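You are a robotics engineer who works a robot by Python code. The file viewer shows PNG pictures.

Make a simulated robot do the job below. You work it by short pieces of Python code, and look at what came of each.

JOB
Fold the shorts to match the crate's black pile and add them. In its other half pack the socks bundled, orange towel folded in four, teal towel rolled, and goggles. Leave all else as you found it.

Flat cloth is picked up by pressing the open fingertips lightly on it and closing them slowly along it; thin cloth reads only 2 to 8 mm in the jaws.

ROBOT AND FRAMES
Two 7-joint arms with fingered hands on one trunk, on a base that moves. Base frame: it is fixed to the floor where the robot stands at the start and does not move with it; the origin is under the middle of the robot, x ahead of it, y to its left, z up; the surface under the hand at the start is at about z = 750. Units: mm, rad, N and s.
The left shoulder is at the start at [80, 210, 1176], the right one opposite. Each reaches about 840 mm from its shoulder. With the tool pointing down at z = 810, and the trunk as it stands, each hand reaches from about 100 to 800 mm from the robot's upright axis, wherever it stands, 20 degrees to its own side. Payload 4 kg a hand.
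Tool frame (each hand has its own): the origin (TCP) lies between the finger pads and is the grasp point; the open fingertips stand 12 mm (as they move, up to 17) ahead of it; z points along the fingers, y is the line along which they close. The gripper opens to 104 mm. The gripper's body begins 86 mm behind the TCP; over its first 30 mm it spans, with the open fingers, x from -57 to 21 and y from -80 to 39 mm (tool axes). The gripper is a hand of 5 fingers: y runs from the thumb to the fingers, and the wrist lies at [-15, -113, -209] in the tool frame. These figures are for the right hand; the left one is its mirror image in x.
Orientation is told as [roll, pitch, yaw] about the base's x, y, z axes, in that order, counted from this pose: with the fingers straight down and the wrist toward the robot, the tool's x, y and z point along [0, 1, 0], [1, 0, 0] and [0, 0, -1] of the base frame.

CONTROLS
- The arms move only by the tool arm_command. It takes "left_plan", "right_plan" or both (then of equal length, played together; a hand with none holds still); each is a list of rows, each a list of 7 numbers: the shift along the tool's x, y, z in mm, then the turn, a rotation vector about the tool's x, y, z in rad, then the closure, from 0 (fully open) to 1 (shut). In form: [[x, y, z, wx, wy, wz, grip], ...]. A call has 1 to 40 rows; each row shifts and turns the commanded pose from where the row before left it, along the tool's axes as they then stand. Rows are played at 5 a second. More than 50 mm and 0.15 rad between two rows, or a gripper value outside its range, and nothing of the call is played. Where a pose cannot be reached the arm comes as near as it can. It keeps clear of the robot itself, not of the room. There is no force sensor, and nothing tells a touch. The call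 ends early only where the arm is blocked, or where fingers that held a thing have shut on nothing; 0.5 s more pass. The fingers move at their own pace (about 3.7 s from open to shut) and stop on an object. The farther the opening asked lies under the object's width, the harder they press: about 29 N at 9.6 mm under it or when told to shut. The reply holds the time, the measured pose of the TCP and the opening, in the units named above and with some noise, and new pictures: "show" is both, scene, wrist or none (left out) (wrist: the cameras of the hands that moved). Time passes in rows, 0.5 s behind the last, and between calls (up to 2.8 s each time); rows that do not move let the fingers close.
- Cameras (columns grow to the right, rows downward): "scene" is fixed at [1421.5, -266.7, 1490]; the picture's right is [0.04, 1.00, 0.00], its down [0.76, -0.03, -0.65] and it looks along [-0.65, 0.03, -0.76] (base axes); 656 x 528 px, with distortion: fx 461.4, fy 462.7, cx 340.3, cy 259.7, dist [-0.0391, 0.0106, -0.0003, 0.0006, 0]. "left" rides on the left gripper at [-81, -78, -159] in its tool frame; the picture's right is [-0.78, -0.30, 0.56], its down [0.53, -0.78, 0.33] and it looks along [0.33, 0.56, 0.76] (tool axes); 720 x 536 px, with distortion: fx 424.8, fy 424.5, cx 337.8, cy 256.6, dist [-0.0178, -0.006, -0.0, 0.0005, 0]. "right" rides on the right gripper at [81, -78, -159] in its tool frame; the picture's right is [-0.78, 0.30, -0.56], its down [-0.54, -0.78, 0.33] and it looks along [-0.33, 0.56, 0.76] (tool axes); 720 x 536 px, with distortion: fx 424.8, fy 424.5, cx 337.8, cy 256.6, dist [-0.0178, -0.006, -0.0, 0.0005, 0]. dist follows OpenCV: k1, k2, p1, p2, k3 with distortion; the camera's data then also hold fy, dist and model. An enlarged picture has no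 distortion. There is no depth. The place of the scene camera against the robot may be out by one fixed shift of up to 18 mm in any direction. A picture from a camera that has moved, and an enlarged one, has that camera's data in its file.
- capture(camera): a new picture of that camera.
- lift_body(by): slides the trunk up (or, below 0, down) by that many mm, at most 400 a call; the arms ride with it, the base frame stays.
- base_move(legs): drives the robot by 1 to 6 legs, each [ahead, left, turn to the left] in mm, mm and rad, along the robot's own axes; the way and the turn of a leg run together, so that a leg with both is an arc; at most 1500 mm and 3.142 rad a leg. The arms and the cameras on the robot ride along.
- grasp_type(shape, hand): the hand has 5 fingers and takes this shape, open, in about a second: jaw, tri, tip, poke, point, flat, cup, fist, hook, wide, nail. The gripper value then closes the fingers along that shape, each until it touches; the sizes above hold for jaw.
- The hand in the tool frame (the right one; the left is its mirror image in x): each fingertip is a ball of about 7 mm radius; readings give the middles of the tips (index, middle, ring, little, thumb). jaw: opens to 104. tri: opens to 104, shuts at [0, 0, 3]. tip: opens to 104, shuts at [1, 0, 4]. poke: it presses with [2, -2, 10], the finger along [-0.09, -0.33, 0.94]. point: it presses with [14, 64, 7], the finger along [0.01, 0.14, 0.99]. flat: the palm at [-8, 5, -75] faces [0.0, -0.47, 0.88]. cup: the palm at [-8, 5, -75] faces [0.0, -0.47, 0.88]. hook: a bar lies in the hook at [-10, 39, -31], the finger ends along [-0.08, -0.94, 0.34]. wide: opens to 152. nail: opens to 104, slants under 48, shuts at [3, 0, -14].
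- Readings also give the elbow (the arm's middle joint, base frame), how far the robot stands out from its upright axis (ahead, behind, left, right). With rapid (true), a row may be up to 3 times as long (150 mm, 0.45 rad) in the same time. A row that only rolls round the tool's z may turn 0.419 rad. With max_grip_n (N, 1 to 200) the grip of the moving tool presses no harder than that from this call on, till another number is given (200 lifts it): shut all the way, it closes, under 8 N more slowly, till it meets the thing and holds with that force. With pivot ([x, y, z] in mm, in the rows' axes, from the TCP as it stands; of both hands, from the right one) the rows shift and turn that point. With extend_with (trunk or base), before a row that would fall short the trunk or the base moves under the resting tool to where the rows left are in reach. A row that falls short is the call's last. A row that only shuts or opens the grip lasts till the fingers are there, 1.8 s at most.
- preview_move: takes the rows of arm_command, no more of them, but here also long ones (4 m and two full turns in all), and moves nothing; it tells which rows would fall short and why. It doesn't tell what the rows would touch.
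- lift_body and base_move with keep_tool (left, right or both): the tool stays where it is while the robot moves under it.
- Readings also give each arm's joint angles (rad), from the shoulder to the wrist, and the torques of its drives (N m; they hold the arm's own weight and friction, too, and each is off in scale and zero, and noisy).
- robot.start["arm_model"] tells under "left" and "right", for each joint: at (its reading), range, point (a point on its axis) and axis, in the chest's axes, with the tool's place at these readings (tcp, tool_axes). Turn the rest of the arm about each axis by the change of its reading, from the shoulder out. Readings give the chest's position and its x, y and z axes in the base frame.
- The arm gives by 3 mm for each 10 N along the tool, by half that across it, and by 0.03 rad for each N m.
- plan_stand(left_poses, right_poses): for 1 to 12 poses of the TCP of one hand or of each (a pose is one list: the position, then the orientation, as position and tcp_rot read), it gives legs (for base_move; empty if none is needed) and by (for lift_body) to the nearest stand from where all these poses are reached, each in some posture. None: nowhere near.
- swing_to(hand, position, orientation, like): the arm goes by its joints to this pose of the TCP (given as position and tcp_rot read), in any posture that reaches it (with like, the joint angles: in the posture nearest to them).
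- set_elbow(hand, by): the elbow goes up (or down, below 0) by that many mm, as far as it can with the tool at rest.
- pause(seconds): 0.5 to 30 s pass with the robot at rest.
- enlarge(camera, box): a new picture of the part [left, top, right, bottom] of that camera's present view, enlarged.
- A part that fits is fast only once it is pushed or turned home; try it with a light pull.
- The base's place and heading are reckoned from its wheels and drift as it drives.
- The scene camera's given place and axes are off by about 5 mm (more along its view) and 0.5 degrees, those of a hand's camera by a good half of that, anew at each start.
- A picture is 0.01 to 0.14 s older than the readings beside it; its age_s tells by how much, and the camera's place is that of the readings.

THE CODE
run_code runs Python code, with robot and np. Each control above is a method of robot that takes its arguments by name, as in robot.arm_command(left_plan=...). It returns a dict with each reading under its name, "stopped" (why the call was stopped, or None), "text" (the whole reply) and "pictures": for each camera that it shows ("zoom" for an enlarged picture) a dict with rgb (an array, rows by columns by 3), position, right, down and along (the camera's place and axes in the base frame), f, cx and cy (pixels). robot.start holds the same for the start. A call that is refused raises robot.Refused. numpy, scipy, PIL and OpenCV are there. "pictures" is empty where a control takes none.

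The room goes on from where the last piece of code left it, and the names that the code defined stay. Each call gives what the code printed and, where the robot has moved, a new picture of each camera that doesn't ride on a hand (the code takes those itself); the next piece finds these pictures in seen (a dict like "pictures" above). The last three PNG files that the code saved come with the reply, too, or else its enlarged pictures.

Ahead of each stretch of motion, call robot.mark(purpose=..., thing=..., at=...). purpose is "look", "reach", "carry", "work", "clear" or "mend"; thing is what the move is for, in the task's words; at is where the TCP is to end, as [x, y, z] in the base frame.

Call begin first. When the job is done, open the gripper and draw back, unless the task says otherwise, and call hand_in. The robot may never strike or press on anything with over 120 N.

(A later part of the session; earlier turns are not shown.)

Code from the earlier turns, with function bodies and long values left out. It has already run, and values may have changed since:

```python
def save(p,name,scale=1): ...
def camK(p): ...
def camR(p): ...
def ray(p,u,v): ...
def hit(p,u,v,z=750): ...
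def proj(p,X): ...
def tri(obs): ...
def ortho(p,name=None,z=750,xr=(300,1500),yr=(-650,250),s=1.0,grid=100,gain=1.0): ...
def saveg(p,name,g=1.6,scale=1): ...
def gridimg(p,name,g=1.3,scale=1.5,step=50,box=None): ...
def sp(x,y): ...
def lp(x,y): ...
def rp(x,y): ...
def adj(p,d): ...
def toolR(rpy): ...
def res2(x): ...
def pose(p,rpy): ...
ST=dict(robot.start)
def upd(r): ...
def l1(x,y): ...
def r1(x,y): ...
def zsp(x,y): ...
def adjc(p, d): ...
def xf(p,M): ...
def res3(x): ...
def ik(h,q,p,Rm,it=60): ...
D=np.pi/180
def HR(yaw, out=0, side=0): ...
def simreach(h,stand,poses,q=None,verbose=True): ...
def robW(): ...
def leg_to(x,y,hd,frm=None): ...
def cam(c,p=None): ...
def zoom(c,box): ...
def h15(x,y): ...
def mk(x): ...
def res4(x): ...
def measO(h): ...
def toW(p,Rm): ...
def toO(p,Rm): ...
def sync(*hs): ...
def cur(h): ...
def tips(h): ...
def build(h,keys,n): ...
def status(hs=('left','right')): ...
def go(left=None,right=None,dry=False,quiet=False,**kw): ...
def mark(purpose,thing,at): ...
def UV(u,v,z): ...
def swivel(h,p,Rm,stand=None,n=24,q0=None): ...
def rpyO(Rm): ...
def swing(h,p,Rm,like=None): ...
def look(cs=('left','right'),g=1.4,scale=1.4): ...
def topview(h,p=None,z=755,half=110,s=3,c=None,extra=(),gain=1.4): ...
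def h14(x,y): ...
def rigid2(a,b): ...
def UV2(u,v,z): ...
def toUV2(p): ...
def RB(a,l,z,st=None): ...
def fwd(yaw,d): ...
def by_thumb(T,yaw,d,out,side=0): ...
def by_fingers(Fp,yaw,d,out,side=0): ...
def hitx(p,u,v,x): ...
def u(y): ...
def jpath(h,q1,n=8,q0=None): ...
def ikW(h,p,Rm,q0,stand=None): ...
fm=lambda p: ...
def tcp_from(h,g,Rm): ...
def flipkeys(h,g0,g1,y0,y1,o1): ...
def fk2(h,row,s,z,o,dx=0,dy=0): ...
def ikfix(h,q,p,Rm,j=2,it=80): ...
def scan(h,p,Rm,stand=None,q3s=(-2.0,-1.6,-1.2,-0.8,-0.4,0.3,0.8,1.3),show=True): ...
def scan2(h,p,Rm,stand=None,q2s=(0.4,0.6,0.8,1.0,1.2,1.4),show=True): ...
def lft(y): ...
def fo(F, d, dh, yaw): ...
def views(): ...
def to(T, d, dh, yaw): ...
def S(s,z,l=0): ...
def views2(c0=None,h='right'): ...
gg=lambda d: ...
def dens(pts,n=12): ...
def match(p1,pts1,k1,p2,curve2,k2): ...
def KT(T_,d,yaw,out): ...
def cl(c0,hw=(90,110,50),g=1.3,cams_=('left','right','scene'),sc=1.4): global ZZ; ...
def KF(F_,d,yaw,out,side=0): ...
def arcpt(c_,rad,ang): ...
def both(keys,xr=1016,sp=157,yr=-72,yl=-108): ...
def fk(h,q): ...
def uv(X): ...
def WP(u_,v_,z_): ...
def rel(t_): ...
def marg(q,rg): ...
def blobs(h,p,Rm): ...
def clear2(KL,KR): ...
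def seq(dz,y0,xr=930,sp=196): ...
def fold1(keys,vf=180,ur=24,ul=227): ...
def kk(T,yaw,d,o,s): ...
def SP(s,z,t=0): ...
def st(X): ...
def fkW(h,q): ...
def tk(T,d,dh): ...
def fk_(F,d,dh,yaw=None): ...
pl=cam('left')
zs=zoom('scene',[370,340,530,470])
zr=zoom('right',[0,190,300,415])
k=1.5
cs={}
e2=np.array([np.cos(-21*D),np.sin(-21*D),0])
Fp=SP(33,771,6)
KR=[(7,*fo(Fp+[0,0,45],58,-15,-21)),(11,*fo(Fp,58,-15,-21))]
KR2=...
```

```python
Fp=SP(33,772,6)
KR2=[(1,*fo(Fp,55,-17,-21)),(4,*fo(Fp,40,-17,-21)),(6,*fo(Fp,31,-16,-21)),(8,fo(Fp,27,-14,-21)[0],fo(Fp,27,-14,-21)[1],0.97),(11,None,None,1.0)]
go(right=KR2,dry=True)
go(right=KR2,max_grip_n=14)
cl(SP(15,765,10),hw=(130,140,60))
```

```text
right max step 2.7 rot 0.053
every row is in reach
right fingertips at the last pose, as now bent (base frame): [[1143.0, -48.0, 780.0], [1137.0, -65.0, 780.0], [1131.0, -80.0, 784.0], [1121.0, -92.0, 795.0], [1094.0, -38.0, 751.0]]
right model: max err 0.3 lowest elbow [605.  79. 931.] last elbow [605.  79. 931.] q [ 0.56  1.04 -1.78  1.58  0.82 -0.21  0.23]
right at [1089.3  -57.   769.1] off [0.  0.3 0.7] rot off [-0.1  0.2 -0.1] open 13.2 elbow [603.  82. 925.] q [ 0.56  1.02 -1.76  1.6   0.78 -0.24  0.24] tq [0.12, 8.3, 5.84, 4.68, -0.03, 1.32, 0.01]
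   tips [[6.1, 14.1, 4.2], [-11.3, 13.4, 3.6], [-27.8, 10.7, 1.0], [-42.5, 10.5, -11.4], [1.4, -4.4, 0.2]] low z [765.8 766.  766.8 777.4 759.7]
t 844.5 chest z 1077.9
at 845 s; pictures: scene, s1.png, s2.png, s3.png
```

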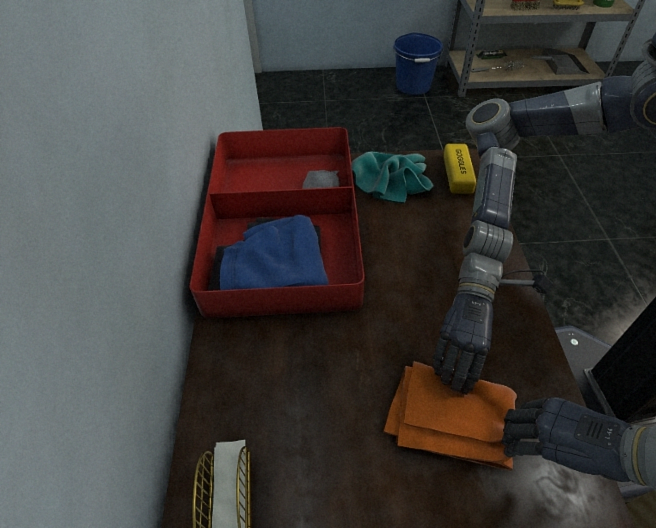

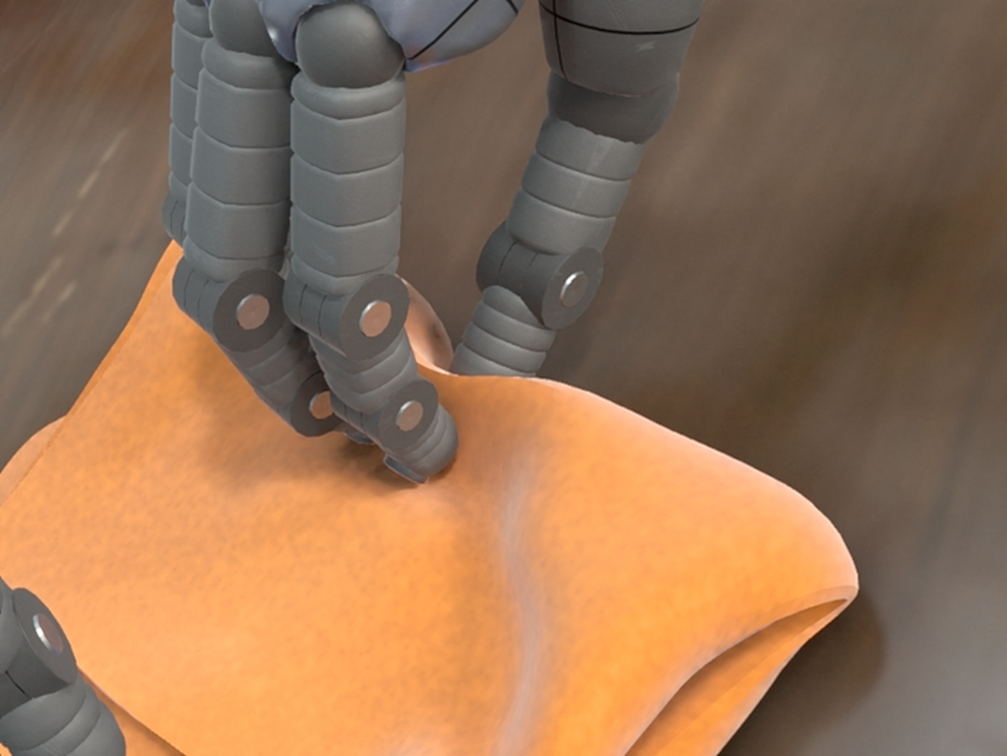

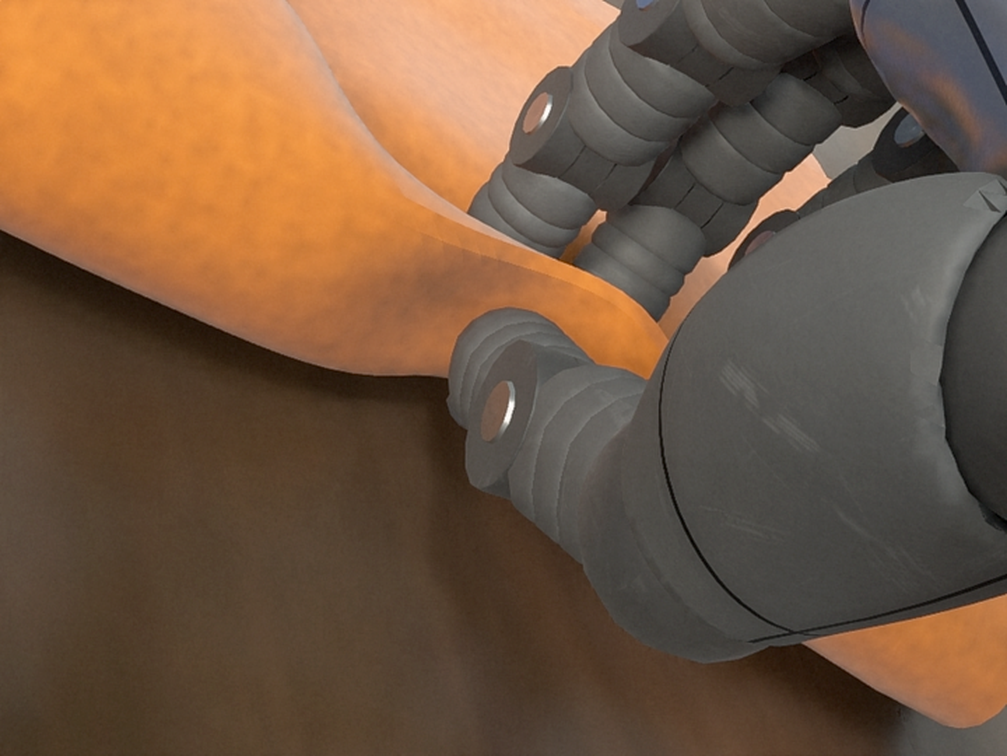

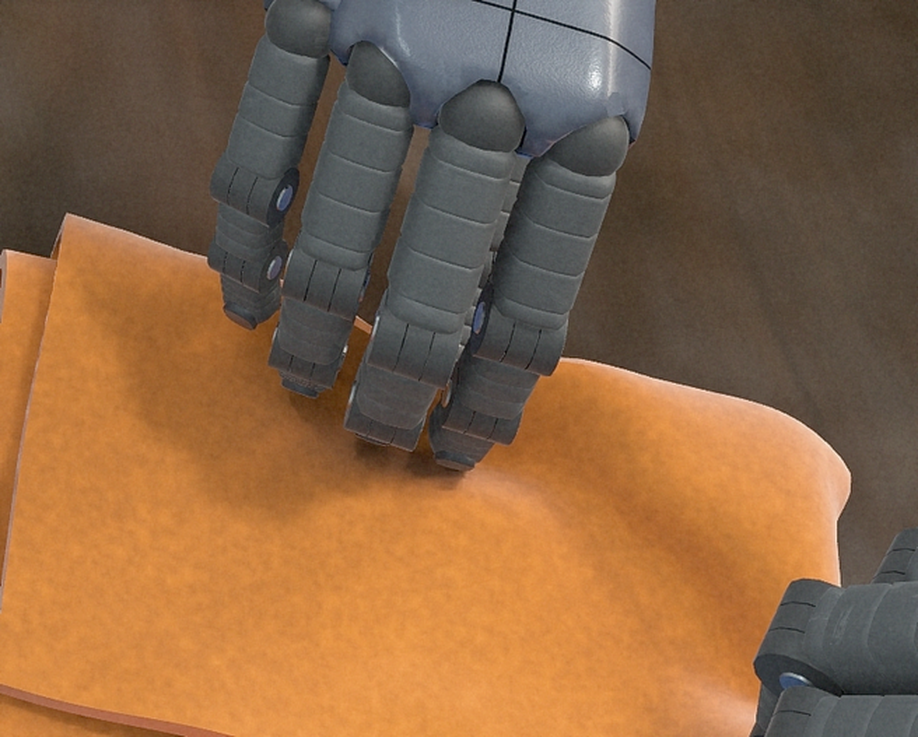

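```python
KR=[(3,SP(27,795,6),HR(-21,36),1.0),(6,SP(38,828,6),HR(-21,38),1.0)]
mark('carry','orange towel',(565,-345,790))
go(right=KR)
ps=cam('scene'); pr=cam('right'); pl=cam('left')
zs=zoom('scene',[370,330,530,470]); saveg(zs,'s.png',1.3,1.5); saveg(pr,'r.png',1.4,1.4); saveg(pl,'l.png',1.4,1.3)
```

```text
right at [1107.1  -63.9  828.2] off [0.4 0.1 0.2] rot off [-0.1  0.  -0.1] open 10.6 elbow [606.  79. 927.] q [ 0.55  1.03 -1.66  1.64  0.78 -0.23  0.25] tq [0.69, 8.57, 7.58, 5.43, -0.08, 1.86, 0.04]
   tips [[6.3, 12.9, 3.9], [-11.2, 13.0, 3.6], [-28.1, 8.3, 1.2], [-43.3, 10.8, -13.1], [1.4, -4.4, 0.2]] low z [826.1 826.4 825.4 838.2 818.3]
t 846.2 chest z 1077.9
at 846 s; pictures: scene, s.png, r.png, l.png
```

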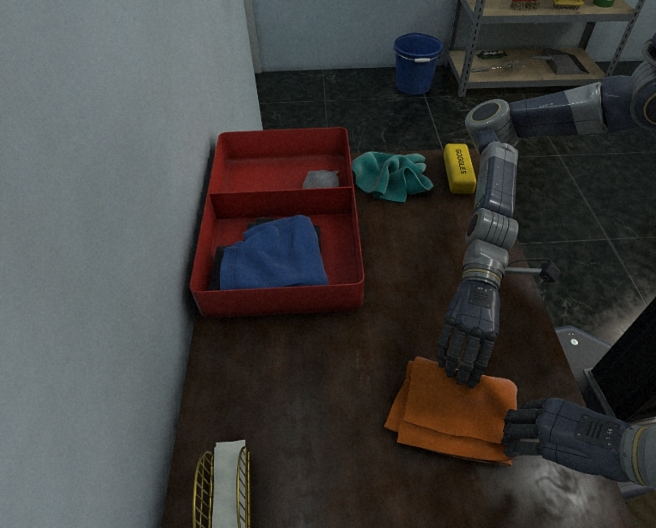

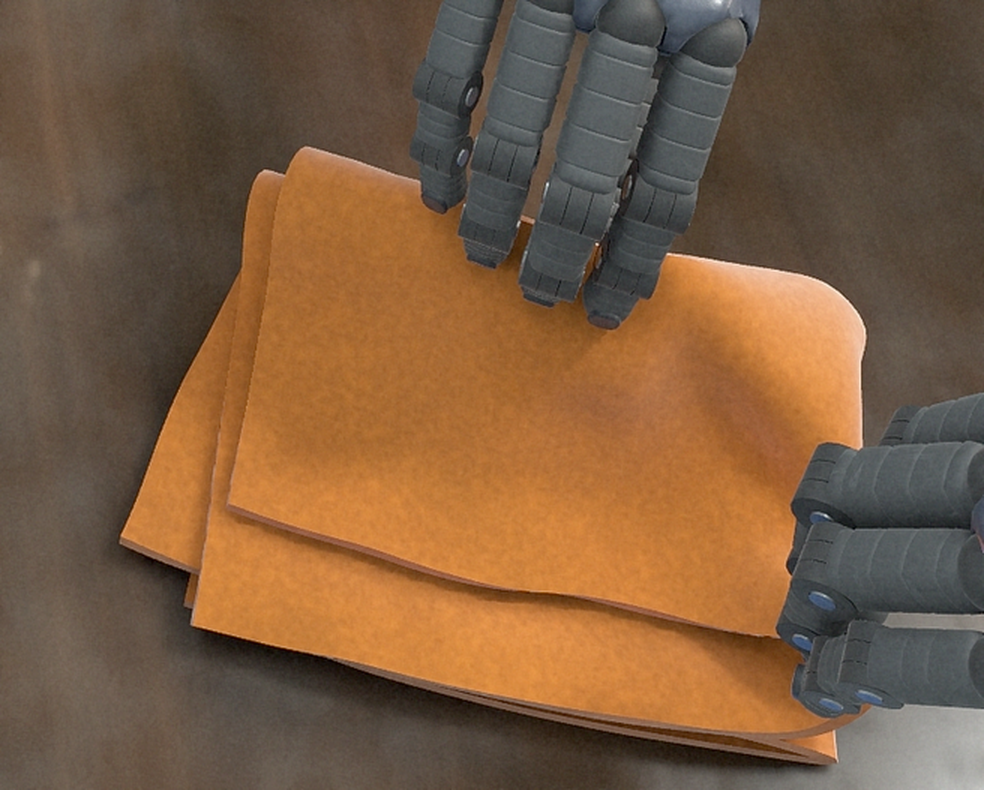

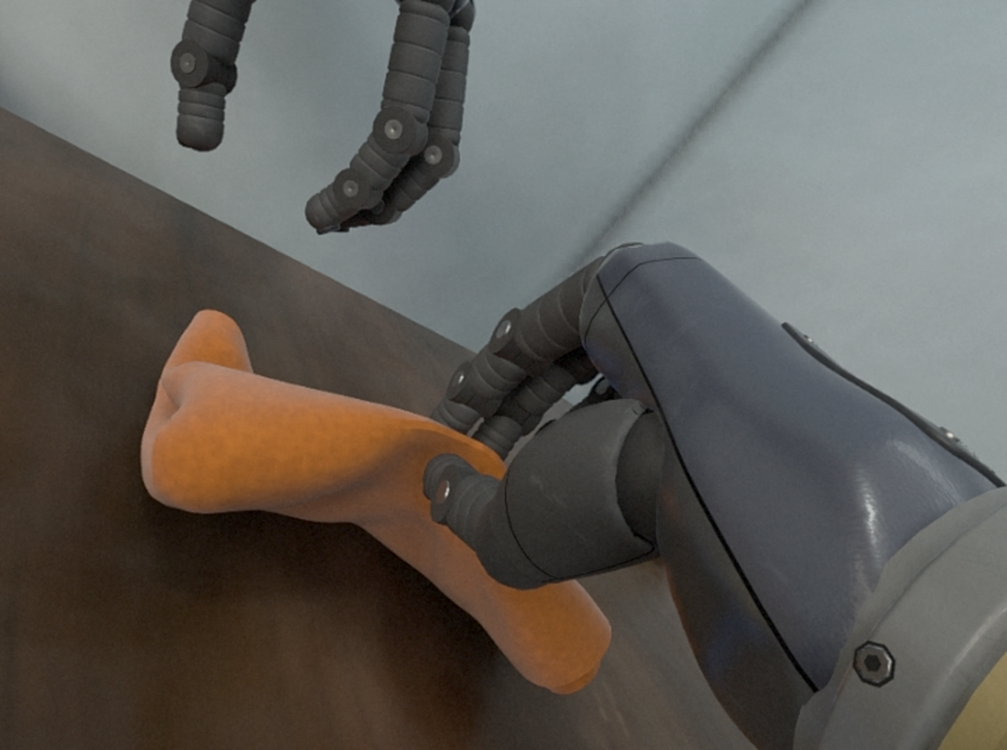

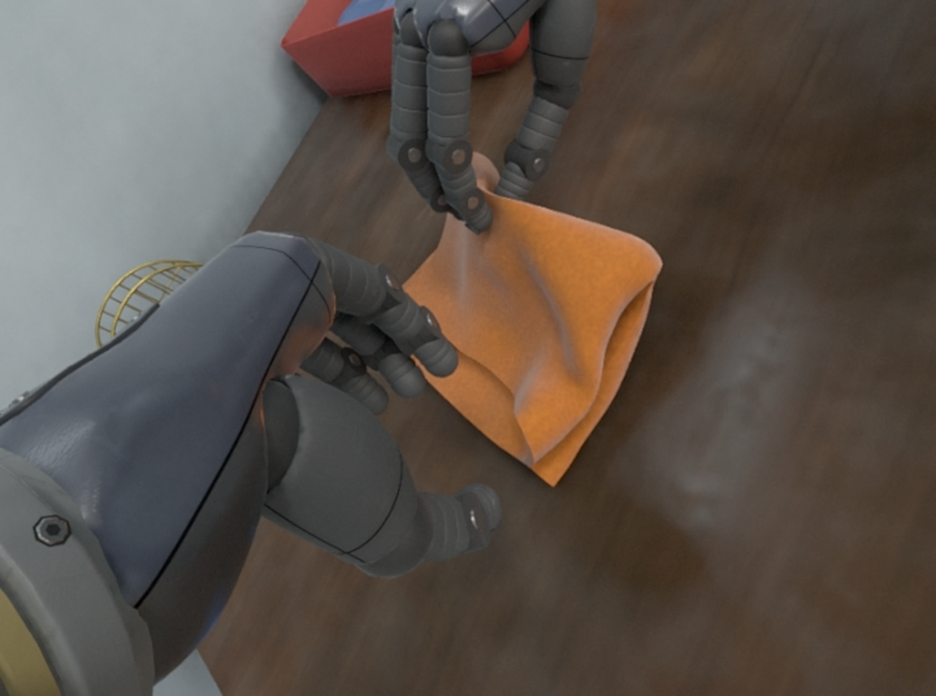

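```python
print({k:v for k,v in ST.items() if 'stand' in k or 'out' in k})
KR=[(3,SP(60,880,6),HR(-21,36),1.0),(7,(1090,-95,975),HR(-30,34),1.0),(15,(810,-270,995),HR(-62,34),1.0),(23,(578,-435,975),HR(-90,36),1.0)]
KD=[(28,(574,-455,890),HR(-90,38),1.0),(32,(574,-405,825),HR(-90,32),1.0),(36,(574,-368,775),HR(-90,22),1.0)]
print(min(c[0] for c in clear2([(23,None,None,None)],KR)))
go(right=KR+KD,dry=True)
```

```text
{'stands out': [550.0, 270.0, 580.0, 430.0], "left joints allow a turn about the tool's z of": [2.967, -0.175], "right joints allow a turn about the tool's z of": [2.618, -2.443], 'right hand out of reach, approached as far as the arm can': "row 4 (row 4: the arm would meet the robot's body; short by 5.0 mm and 0.035 rad)"}
42
right max step 49.4 rot 0.070
every row is in reach
right fingertips at the last pose, as now bent (base frame): [[617.0, -386.0, 776.0], [600.0, -386.0, 776.0], [583.0, -381.0, 777.0], [568.0, -379.0, 790.0], [612.0, -368.0, 773.0]]
right model: max err 0.3 lowest elbow [618.  69. 936.] last elbow [536. 114. 958.] q [ 0.85  1.17 -1.34  0.75  1.1  -0.41  0.04]
at 846 s; pictures: scene
```

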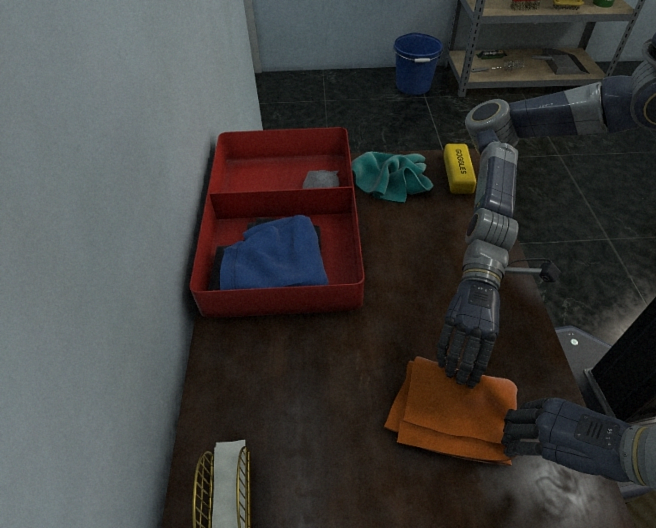

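```python
KR=[(3,SP(56,878,6),HR(-21,36),1.0),(8,(1080,-95,975),HR(-30,34),1.0),(18,(810,-270,995),HR(-62,34),1.0),(28,(578,-430,975),HR(-90,36),1.0)]
go(right=KR)
ps=cam('scene'); pr=cam('right'); pl=cam('left')
zs=zoom('scene',[190,50,400,220]); saveg(zs,'s.png',1.3,1.5); saveg(pr,'r.png',1.4,1.4)
```

```text
right at [ 577.  -430.1  974.4] off [-1.  -0.1 -0.6] rot off [-0.1  0.  -0. ] open 9.7 elbow [ 533.   84. 1034.] q [ 0.79  1.44 -1.24  0.74  1.16 -0.42  0.08] tq [-0.2, 16.29, 5.77, 2.45, 0.02, 2.19, -0.02]
   tips [[5.7, 12.1, 5.1], [-11.2, 13.0, 3.6], [-28.1, 8.3, 1.2], [-43.2, 8.7, -12.4], [-1.7, -5.4, 0.6]] low z [970.4 972.1 971.3 982.5 963.7]
t 852.3 chest z 1077.9
at 853 s; pictures: scene, s.png, r.png
```

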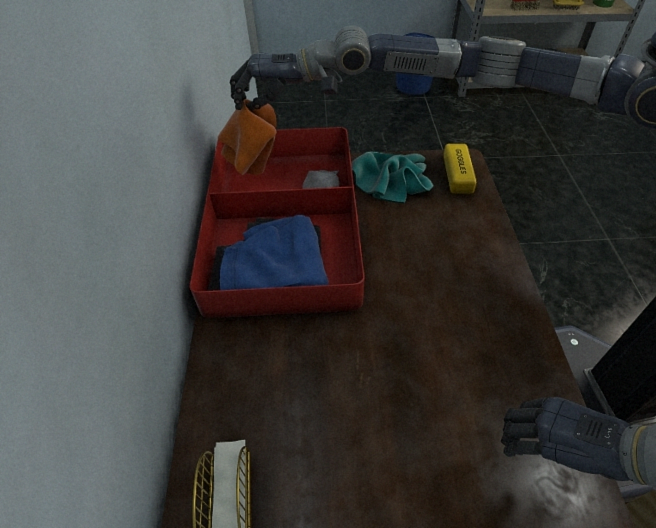

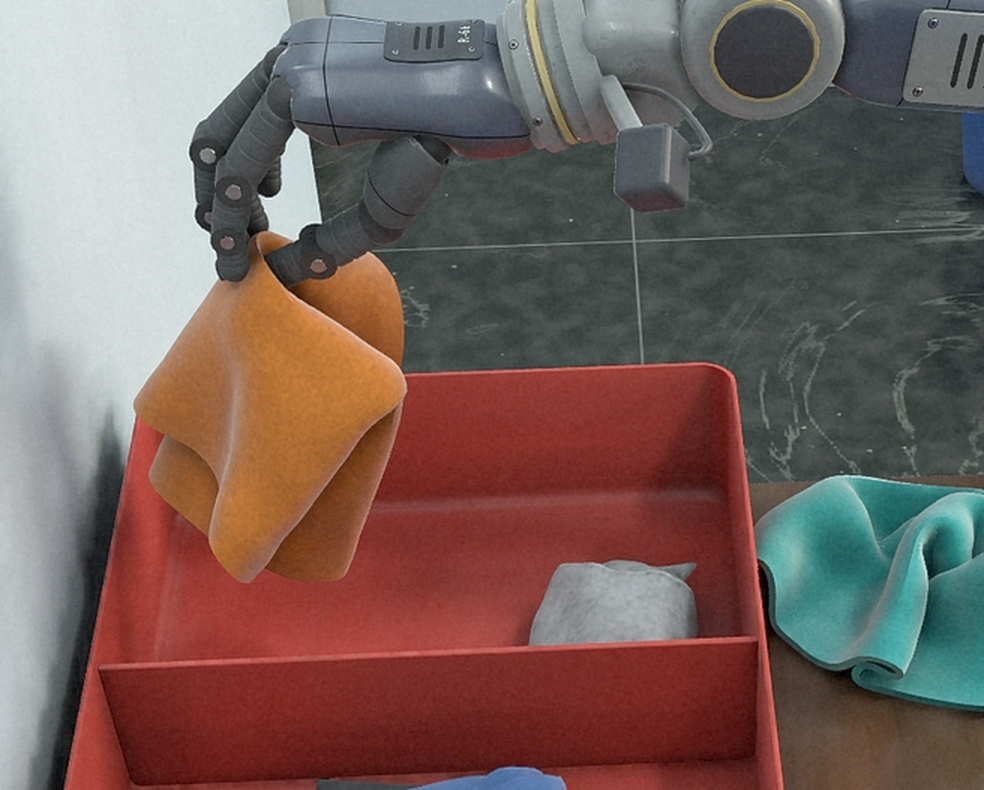

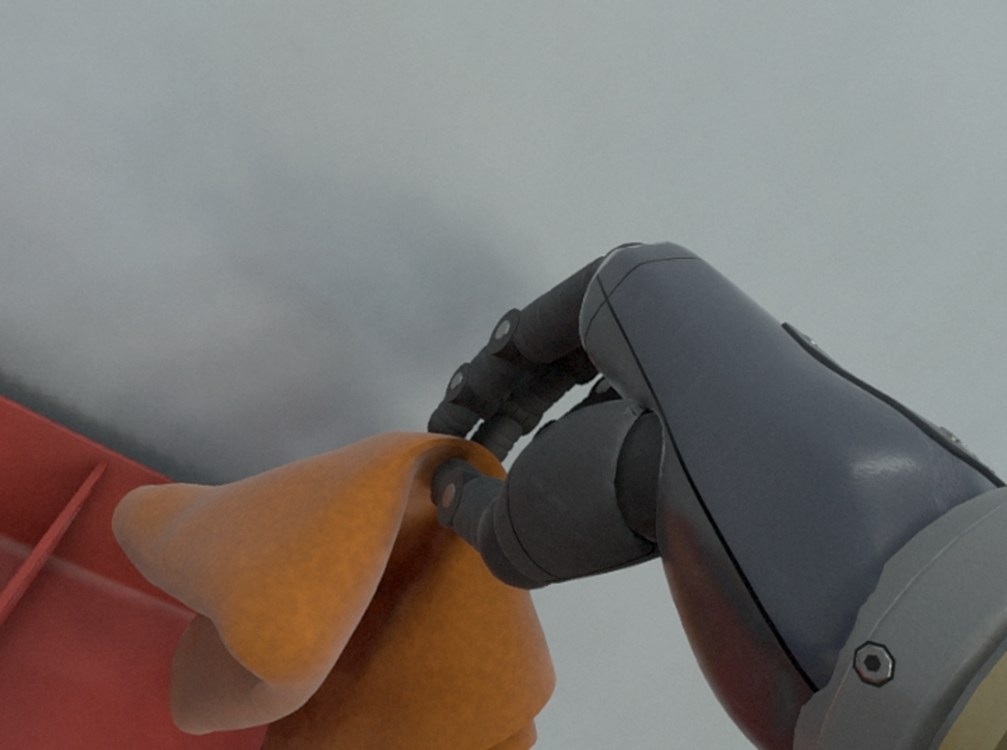

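```python
zs=zoom('scene',[205,85,305,185]); saveg(zs,'s.png',1.4,1.5); pr=cam('right'); saveg(pr,'r.png',1.5,1.4)
pl=cam('left'); c_=np.ravel(proj(pl,np.array([577,-430,920.]))); print(c_)
zs0=zoom('scene',[190,50,400,220])
for nm,(a,b),(c,d) in (('ear',(245,580),(118,520)),('bottom corner',(343,578),(183,728)),('fold near',(403,388),(280,680))):
    X,e=tri([(zs0,a/1.5,b/1.5),(pr,c/1.4,d/1.4)]); print(nm,X.round(),np.round(e,1))
```

```text
[ 328.96085531 -224.47620161]
ear [ 655. -450.  869.] [3.8 3.8]
bottom corner [ 595. -418.  820.] [5.1 5.1]
fold near [ 604. -372.  929.] [0.6 0.6]
at 857 s; pictures: s.png, r.png
```

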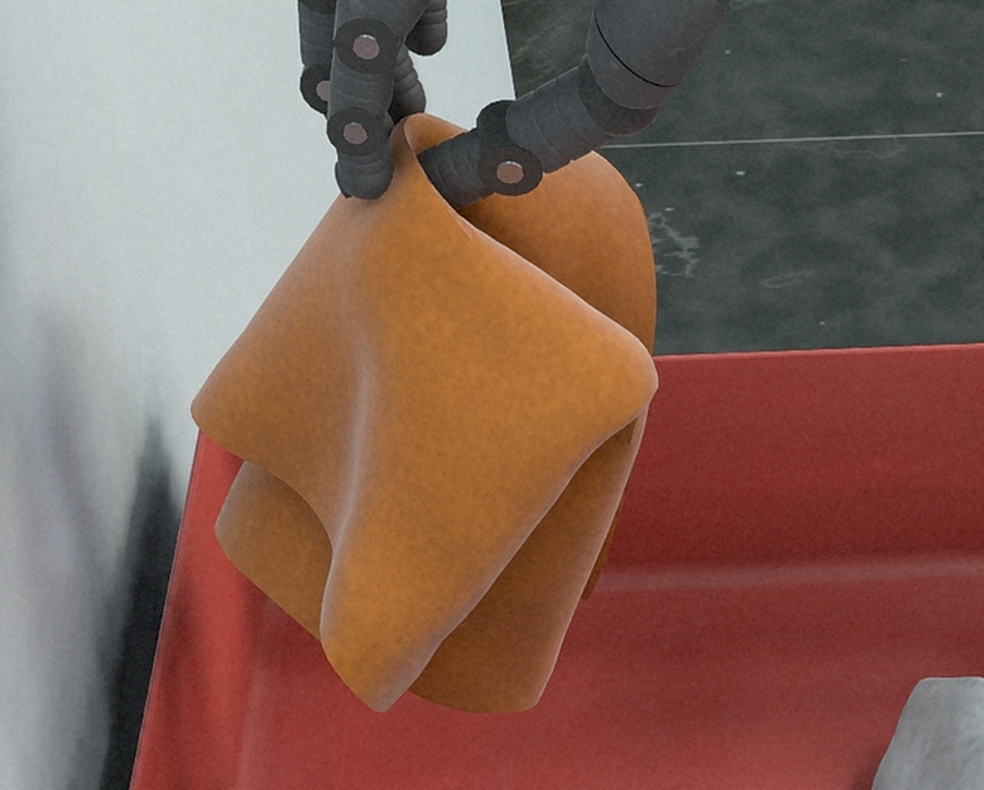

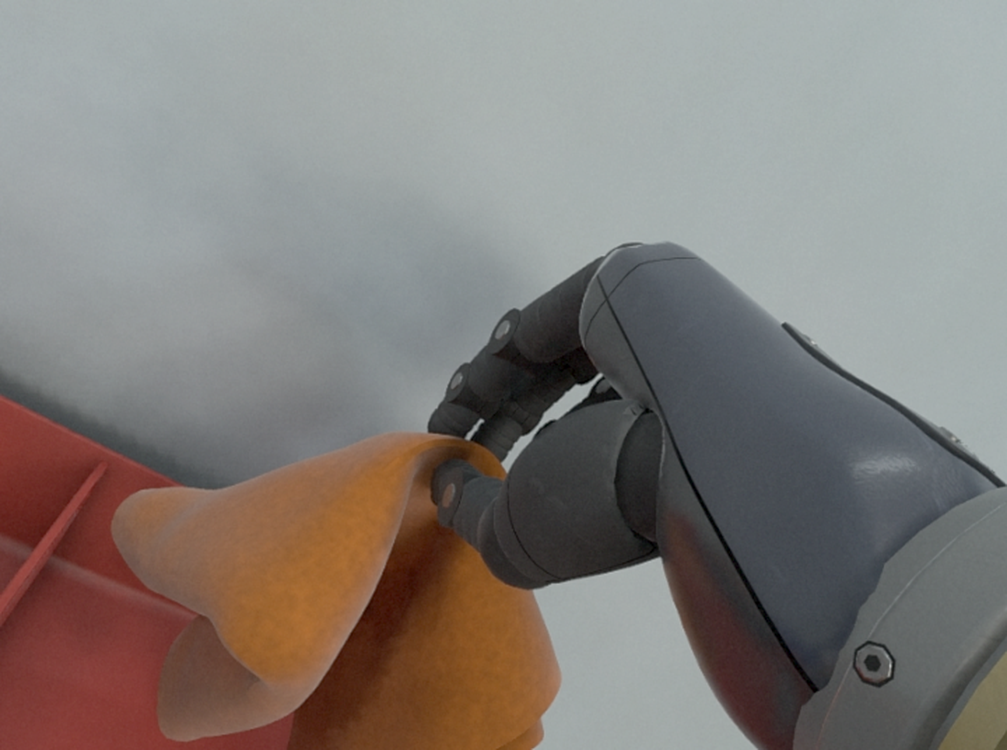

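```python
def hitx(p,u_,v_,x_):
    r_=ray(p,u_,v_); o_=np.array(p['position'],float); return o_+r_*(x_-o_[0])/r_[0]
for nm,a,b in (('ridge top ply',193,410),('ridge bottom ply',216,530),('right wing fold end',640,200),('right low',590,598)):
    print(nm,[hitx(zs,a/1.5,b/1.5,x_).round() for x_ in (530,555,580)])
X,e=tri([(zs,640/1.5,200/1.5),(pr,557/1.4,685/1.4)]); print(X.round(),e)
```

```text
ridge top ply [array([ 530., -513.,  873.]), array([ 555., -506.,  890.]), array([ 580., -499.,  907.])]
ridge bottom ply [array([ 530., -515.,  832.]), array([ 555., -508.,  850.]), array([ 580., -501.,  868.])]
right wing fold end [array([ 530., -378.,  936.]), array([ 555., -375.,  951.]), array([ 580., -372.,  966.])]
right low [array([ 530., -409.,  803.]), array([ 555., -405.,  822.]), array([ 580., -401.,  841.])]
[ 539. -379.  951.] [np.float64(8.562659165649222), np.float64(8.562659165649329)]
at 857 s; pictures: none, as the robot has not moved
```

```python
KD=[(4,(572,-440,925),HR(-90,44),1.0),(8,(572,-412,898),HR(-90,46),1.0),(13,(572,-372,868),HR(-90,44),1.0)]
go(right=KD,dry=True)
```

```text
right max step 16.0 rot 0.035
every row is in reach
right fingertips at the last pose, as now bent (base frame): [[615.0, -388.0, 873.0], [598.0, -390.0, 874.0], [581.0, -384.0, 873.0], [566.0, -377.0, 883.0], [607.0, -374.0, 863.0]]
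right model: max err 0.3 lowest elbow [542. 153. 902.] last elbow [542. 153. 902.] q [ 0.94  0.98 -1.02  1.02  0.78 -0.24  0.  ]
at 857 s; pictures: scene
```

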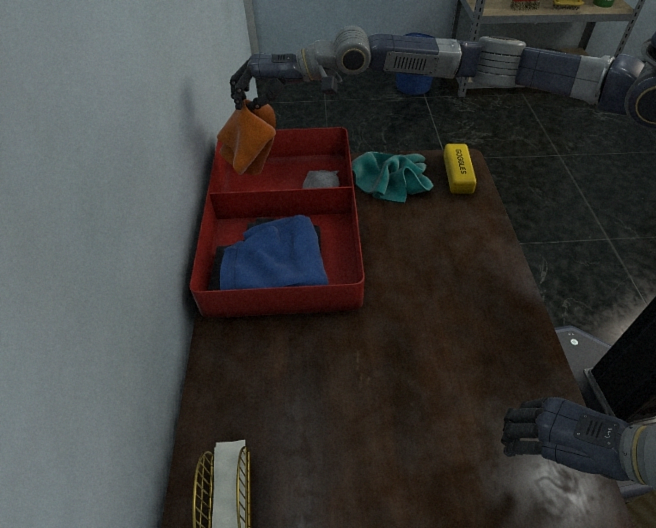

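```python
KD=[(4,(572,-433,925),HR(-90,44),1.0),(8,(572,-408,898),HR(-90,46),1.0),(13,(572,-370,868),HR(-90,44),1.0)]
go(right=KD)
zs=zoom('scene',[215,105,355,215]); saveg(zs,'s.png',1.4,1.5); pr=cam('right'); saveg(pr,'r.png',1.6,1.4)
```

```text
right at [ 572.3 -370.6  868.1] off [ 0.3 -0.6  0.1] rot off [-0.1  0.1 -0. ] open 9.6 elbow [538. 156. 902.] q [ 0.96  0.98 -1.04  1.05  0.74 -0.24  0.06] tq [0.07, 13.12, 5.91, 7.15, -0.04, 1.98, 0.06]
   tips [[5.7, 12.1, 5.1], [-11.2, 13.0, 3.6], [-28.1, 8.3, 1.2], [-43.2, 8.7, -12.4], [-1.6, -5.5, 0.9]] low z [865.9 867.6 866.1 876.1 856.6]
t 860.8 chest z 1077.9
at 861 s; pictures: scene, s.png, r.png
```

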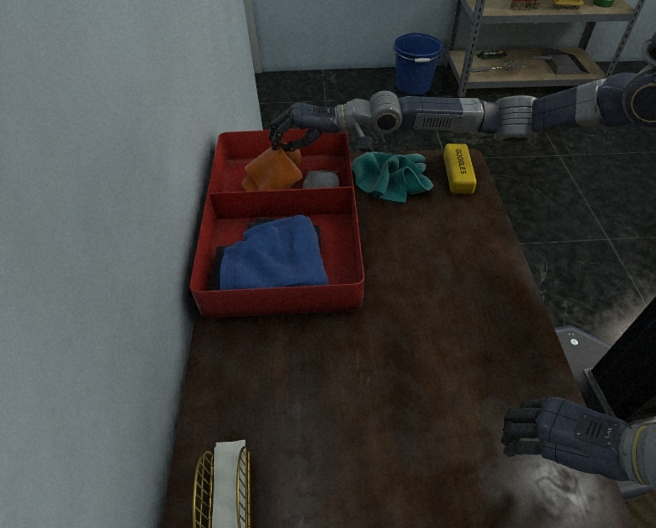

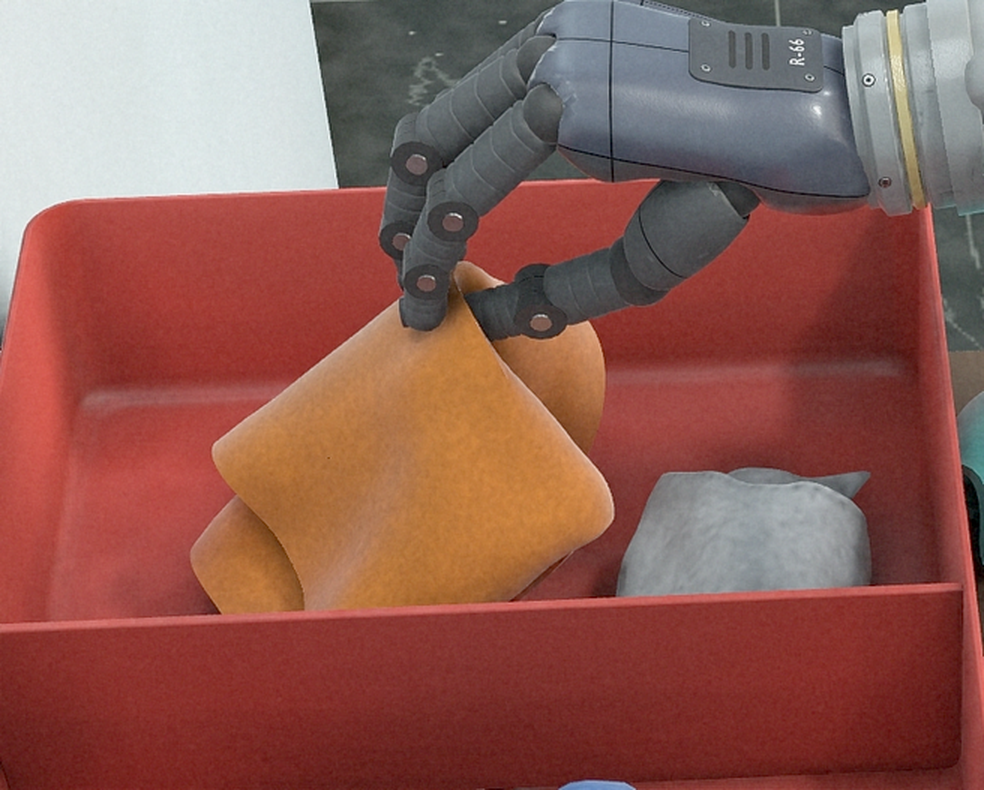

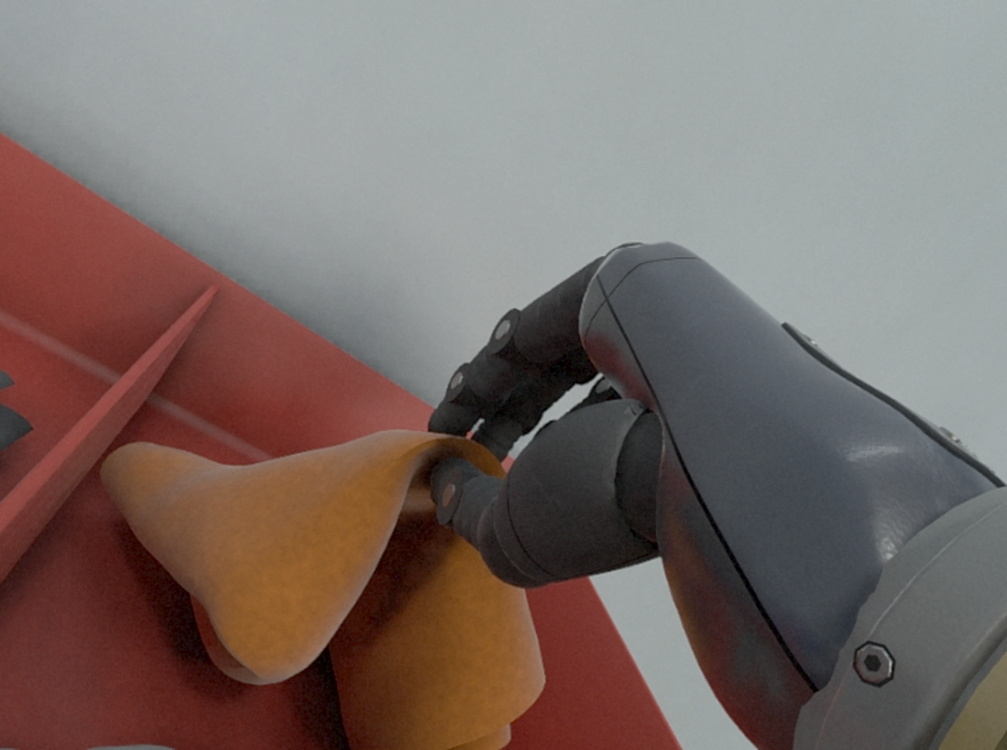

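```python
zr=zoom('right',[50,290,400,536]); saveg(zr,'r.png',2.0,1.4)
pr=cam('right')
for nm,a,b in (('ear',103,470),('bottom tube',195,610),('bottom tube 2',235,678),('right wing low',345,745)): print(nm,[hit(pr,a/1.4,b/1.4,z_).round() for z_ in (756,775,795)])
```

```text
ear [array([ 665., -447.,  756.]), array([ 663., -421.,  775.]), array([ 662., -392.,  795.])]
bottom tube [array([ 608., -396.,  756.]), array([ 613., -375.,  775.]), array([ 618., -353.,  795.])]
bottom tube 2 [array([ 587., -375.,  756.]), array([ 594., -356.,  775.]), array([ 602., -336.,  795.])]
right wing low [array([ 541., -365.,  756.]), array([ 553., -347.,  775.]), array([ 566., -329.,  795.])]
at 861 s; pictures: r.png
```

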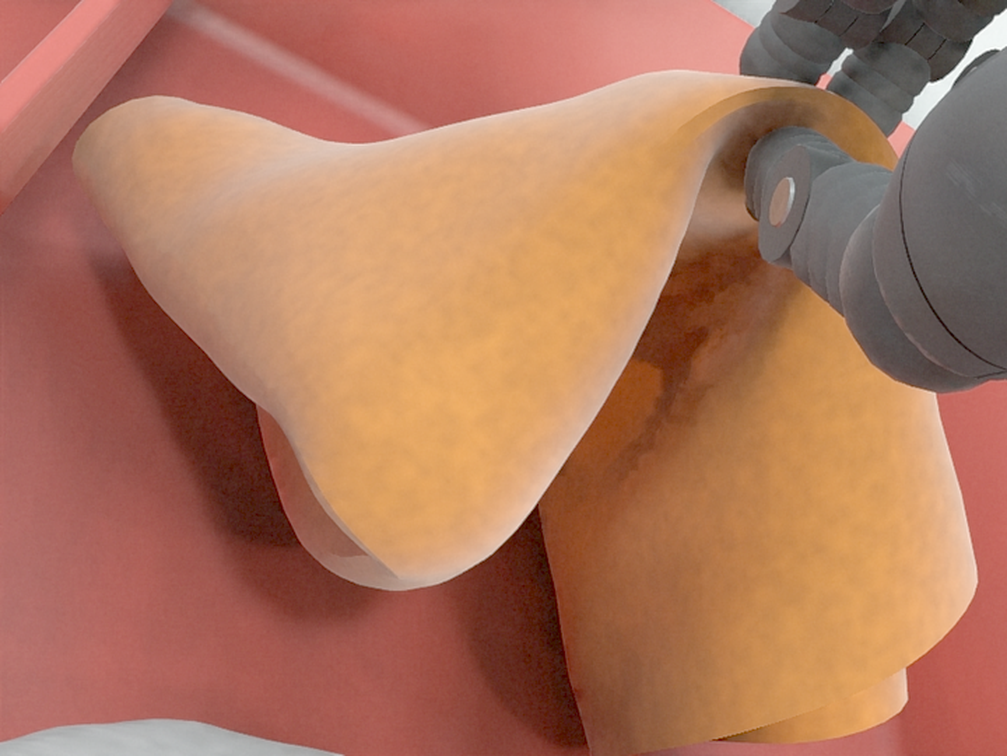

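```python
for a,b in ((635,380),(600,440),(545,520),(570,660),(590,750),(265,420),(300,550)): print((a,b),[hit(zr,a/1.4,b/1.4,z_).round() for z_ in (756,780)])
z2=zoom('right',[215,350,335,470]); saveg(z2,'s1.png',2.6,1.3)
z3=zoom('scene',[232,150,312,200]); saveg(z3,'s2.png',1.6,1.4)
```

```text
(635, 380) [array([ 524., -463.,  756.]), array([ 542., -427.,  780.])]
(600, 440) [array([ 535., -436.,  756.]), array([ 551., -403.,  780.])]
(545, 520) [array([ 548., -405.,  756.]), array([ 563., -377.,  780.])]
(570, 660) [array([ 541., -375.,  756.]), array([ 557., -352.,  780.])]
(590, 750) [array([ 536., -359.,  756.]), array([ 553., -338.,  780.])]
(265, 420) [array([ 609., -400.,  756.]), array([ 616., -373.,  780.])]
(300, 550) [array([ 596., -376.,  756.]), array([ 604., -352.,  780.])]
at 861 s; pictures: s1.png, s2.png
```

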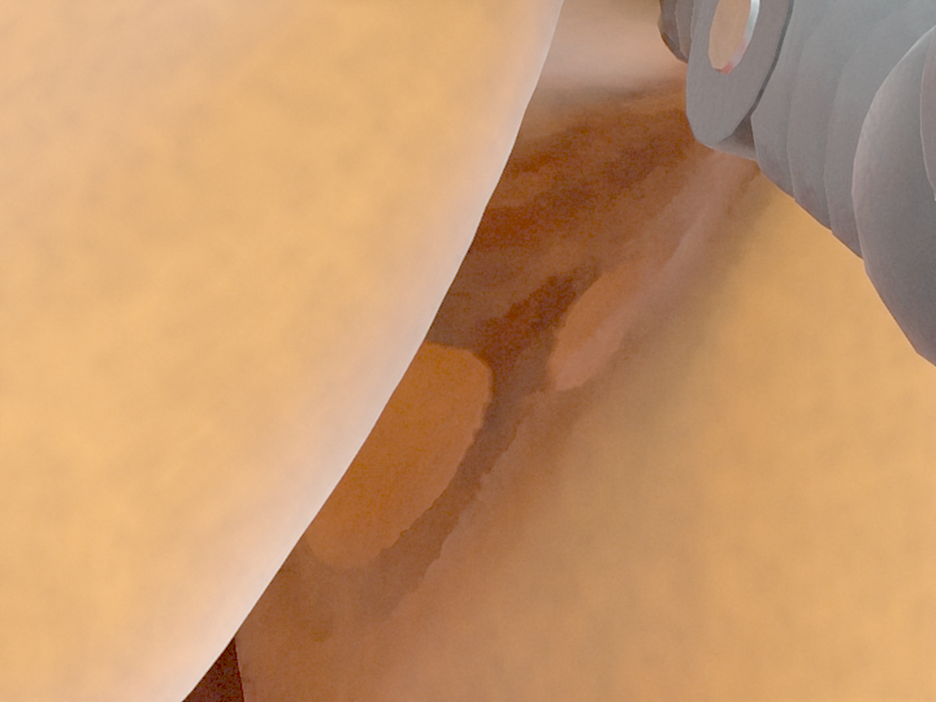

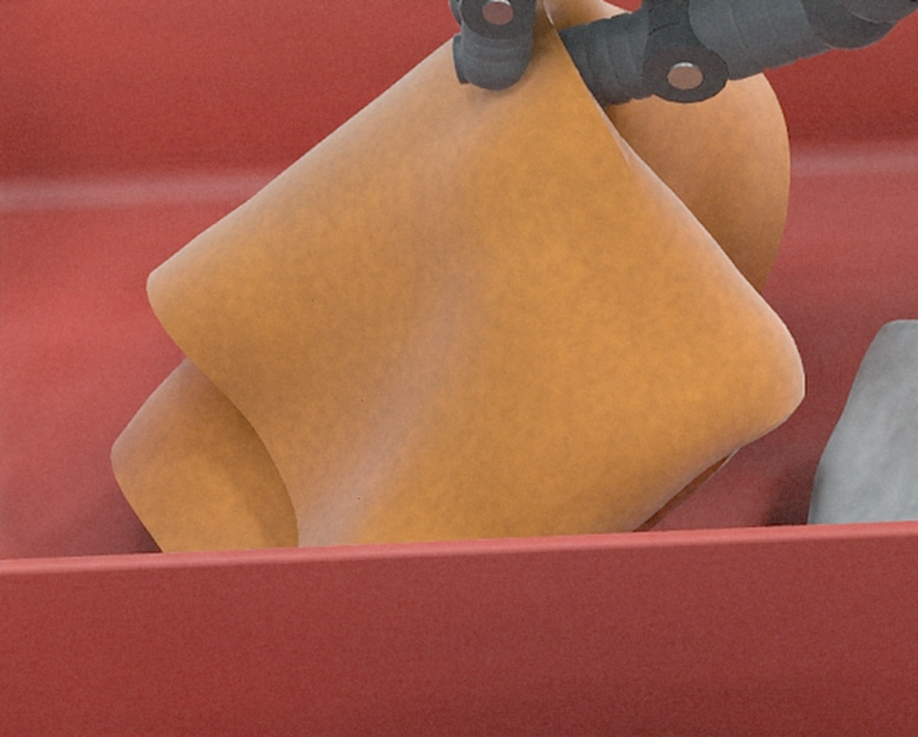

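```python
KD=[(3,(564,-356,848),HR(-90,42),1.0),(6,(570,-348,826),HR(-90,38),1.0)]
go(right=KD)
zs=zoom('scene',[215,115,355,215]); saveg(zs,'s.png',1.4,1.5); pr=cam('right'); saveg(pr,'r.png',1.8,1.4)
```

```text
right at [ 570.7 -348.2  826. ] off [ 0.7 -0.2  0. ] rot off [ 0.  -0.1  0.1] open 9.3 elbow [533. 171. 897.] q [ 1.02  0.95 -1.12  1.08  0.74 -0.3   0.08] tq [0.5, 12.74, 5.74, 7.01, -0.04, 1.89, 0.0]
   tips [[5.7, 12.1, 5.1], [-11.2, 13.0, 3.6], [-28.1, 8.3, 1.2], [-43.2, 8.7, -12.4], [-1.6, -5.5, 0.7]] low z [822.4 824.1 823.1 834.1 815.1]
t 862.5 chest z 1078.6
at 863 s; pictures: scene, s.png, r.png
```

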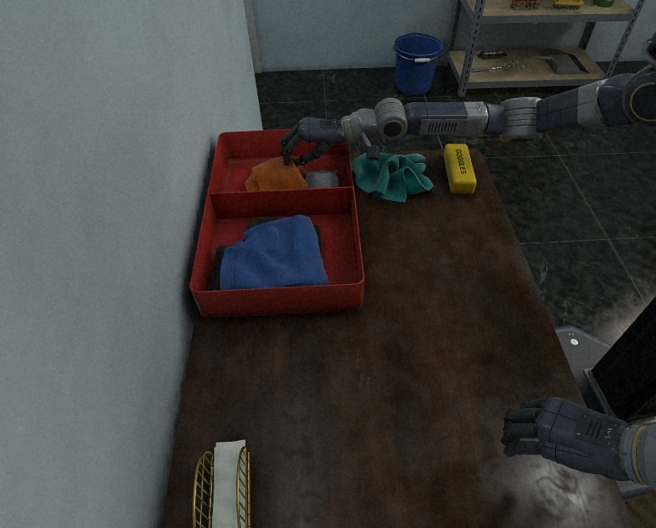

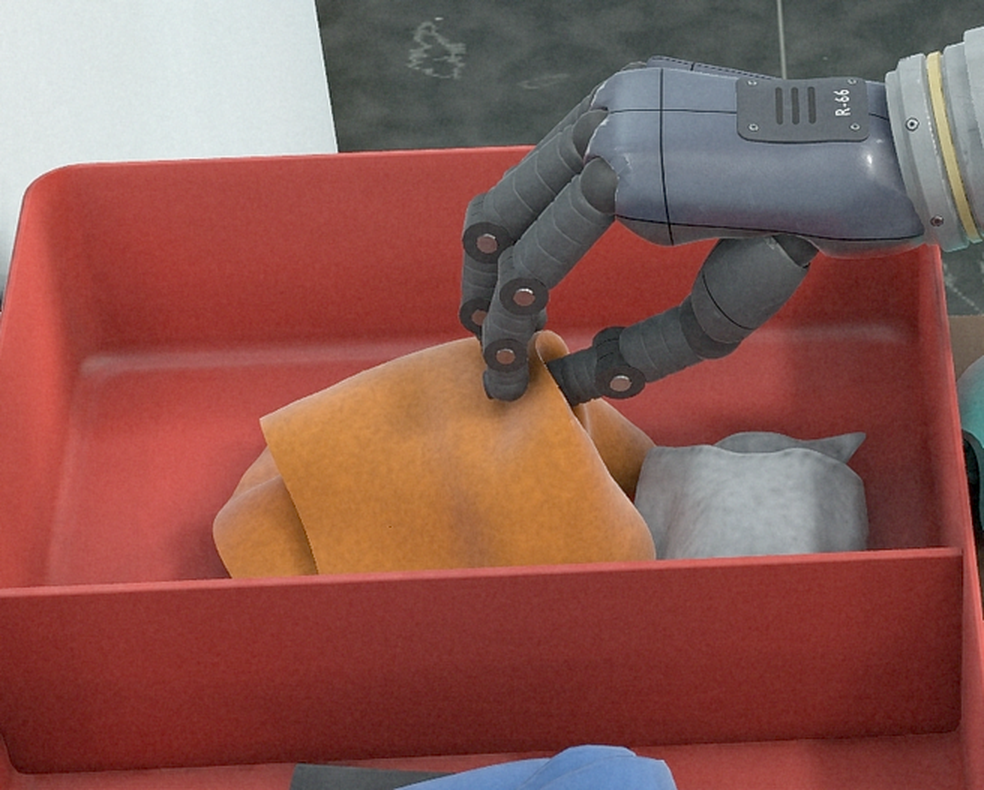

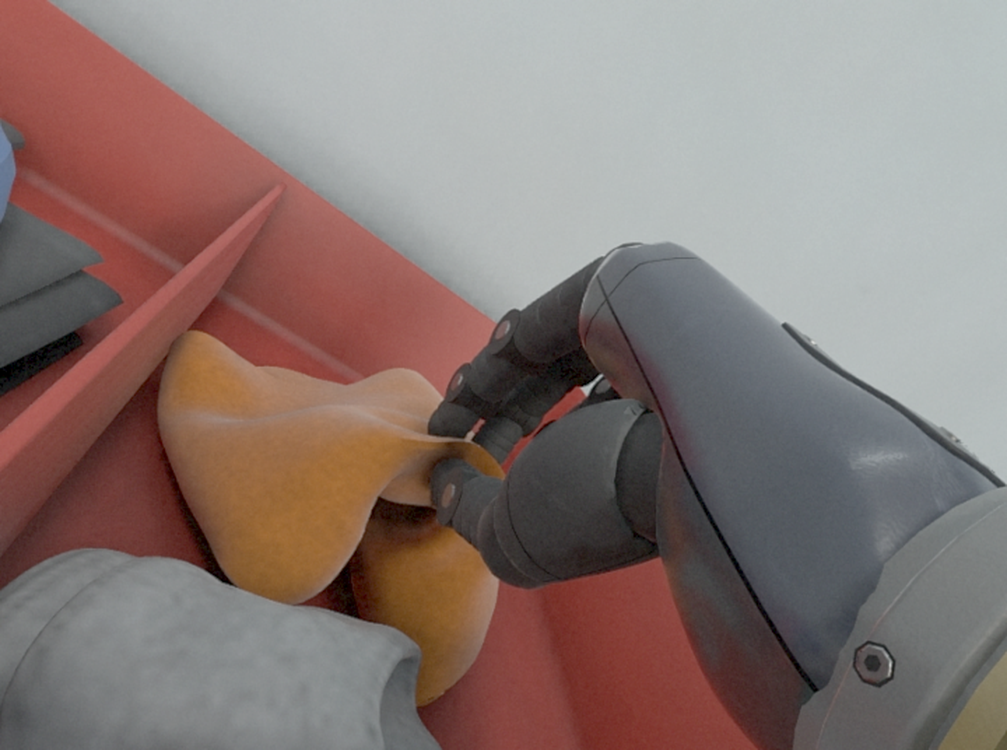

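```python
zr=zoom('right',[90,220,430,520]); saveg(zr,'r.png',2.0,1.4)
z3=zoom('scene',[232,145,322,200]); saveg(z3,'s2.png',1.6,1.4)
pr=cam('right')
for nm,a,b in (('ear',190,335),('left low',165,440),('F left',280,600),('right wing',358,600),('F right',420,703)): print(nm,[hit(pr,a/1.4,b/1.4,z_).round() for z_ in (756,775,795)])
```

```text
ear [array([ 667., -462.,  756.]), array([ 665., -427.,  775.]), array([ 662., -390.,  795.])]
left low [array([ 650., -385.,  756.]), array([ 650., -360.,  775.]), array([ 650., -333.,  795.])]
F left [array([ 592., -339.,  756.]), array([ 600., -320.,  775.]), array([ 608., -300.,  795.])]
right wing [array([ 563., -354.,  756.]), array([ 574., -333.,  775.]), array([ 586., -311.,  795.])]
F right [array([ 536., -323.,  756.]), array([ 551., -306.,  775.]), array([ 566., -288.,  795.])]
at 863 s; pictures: r.png, s2.png
```

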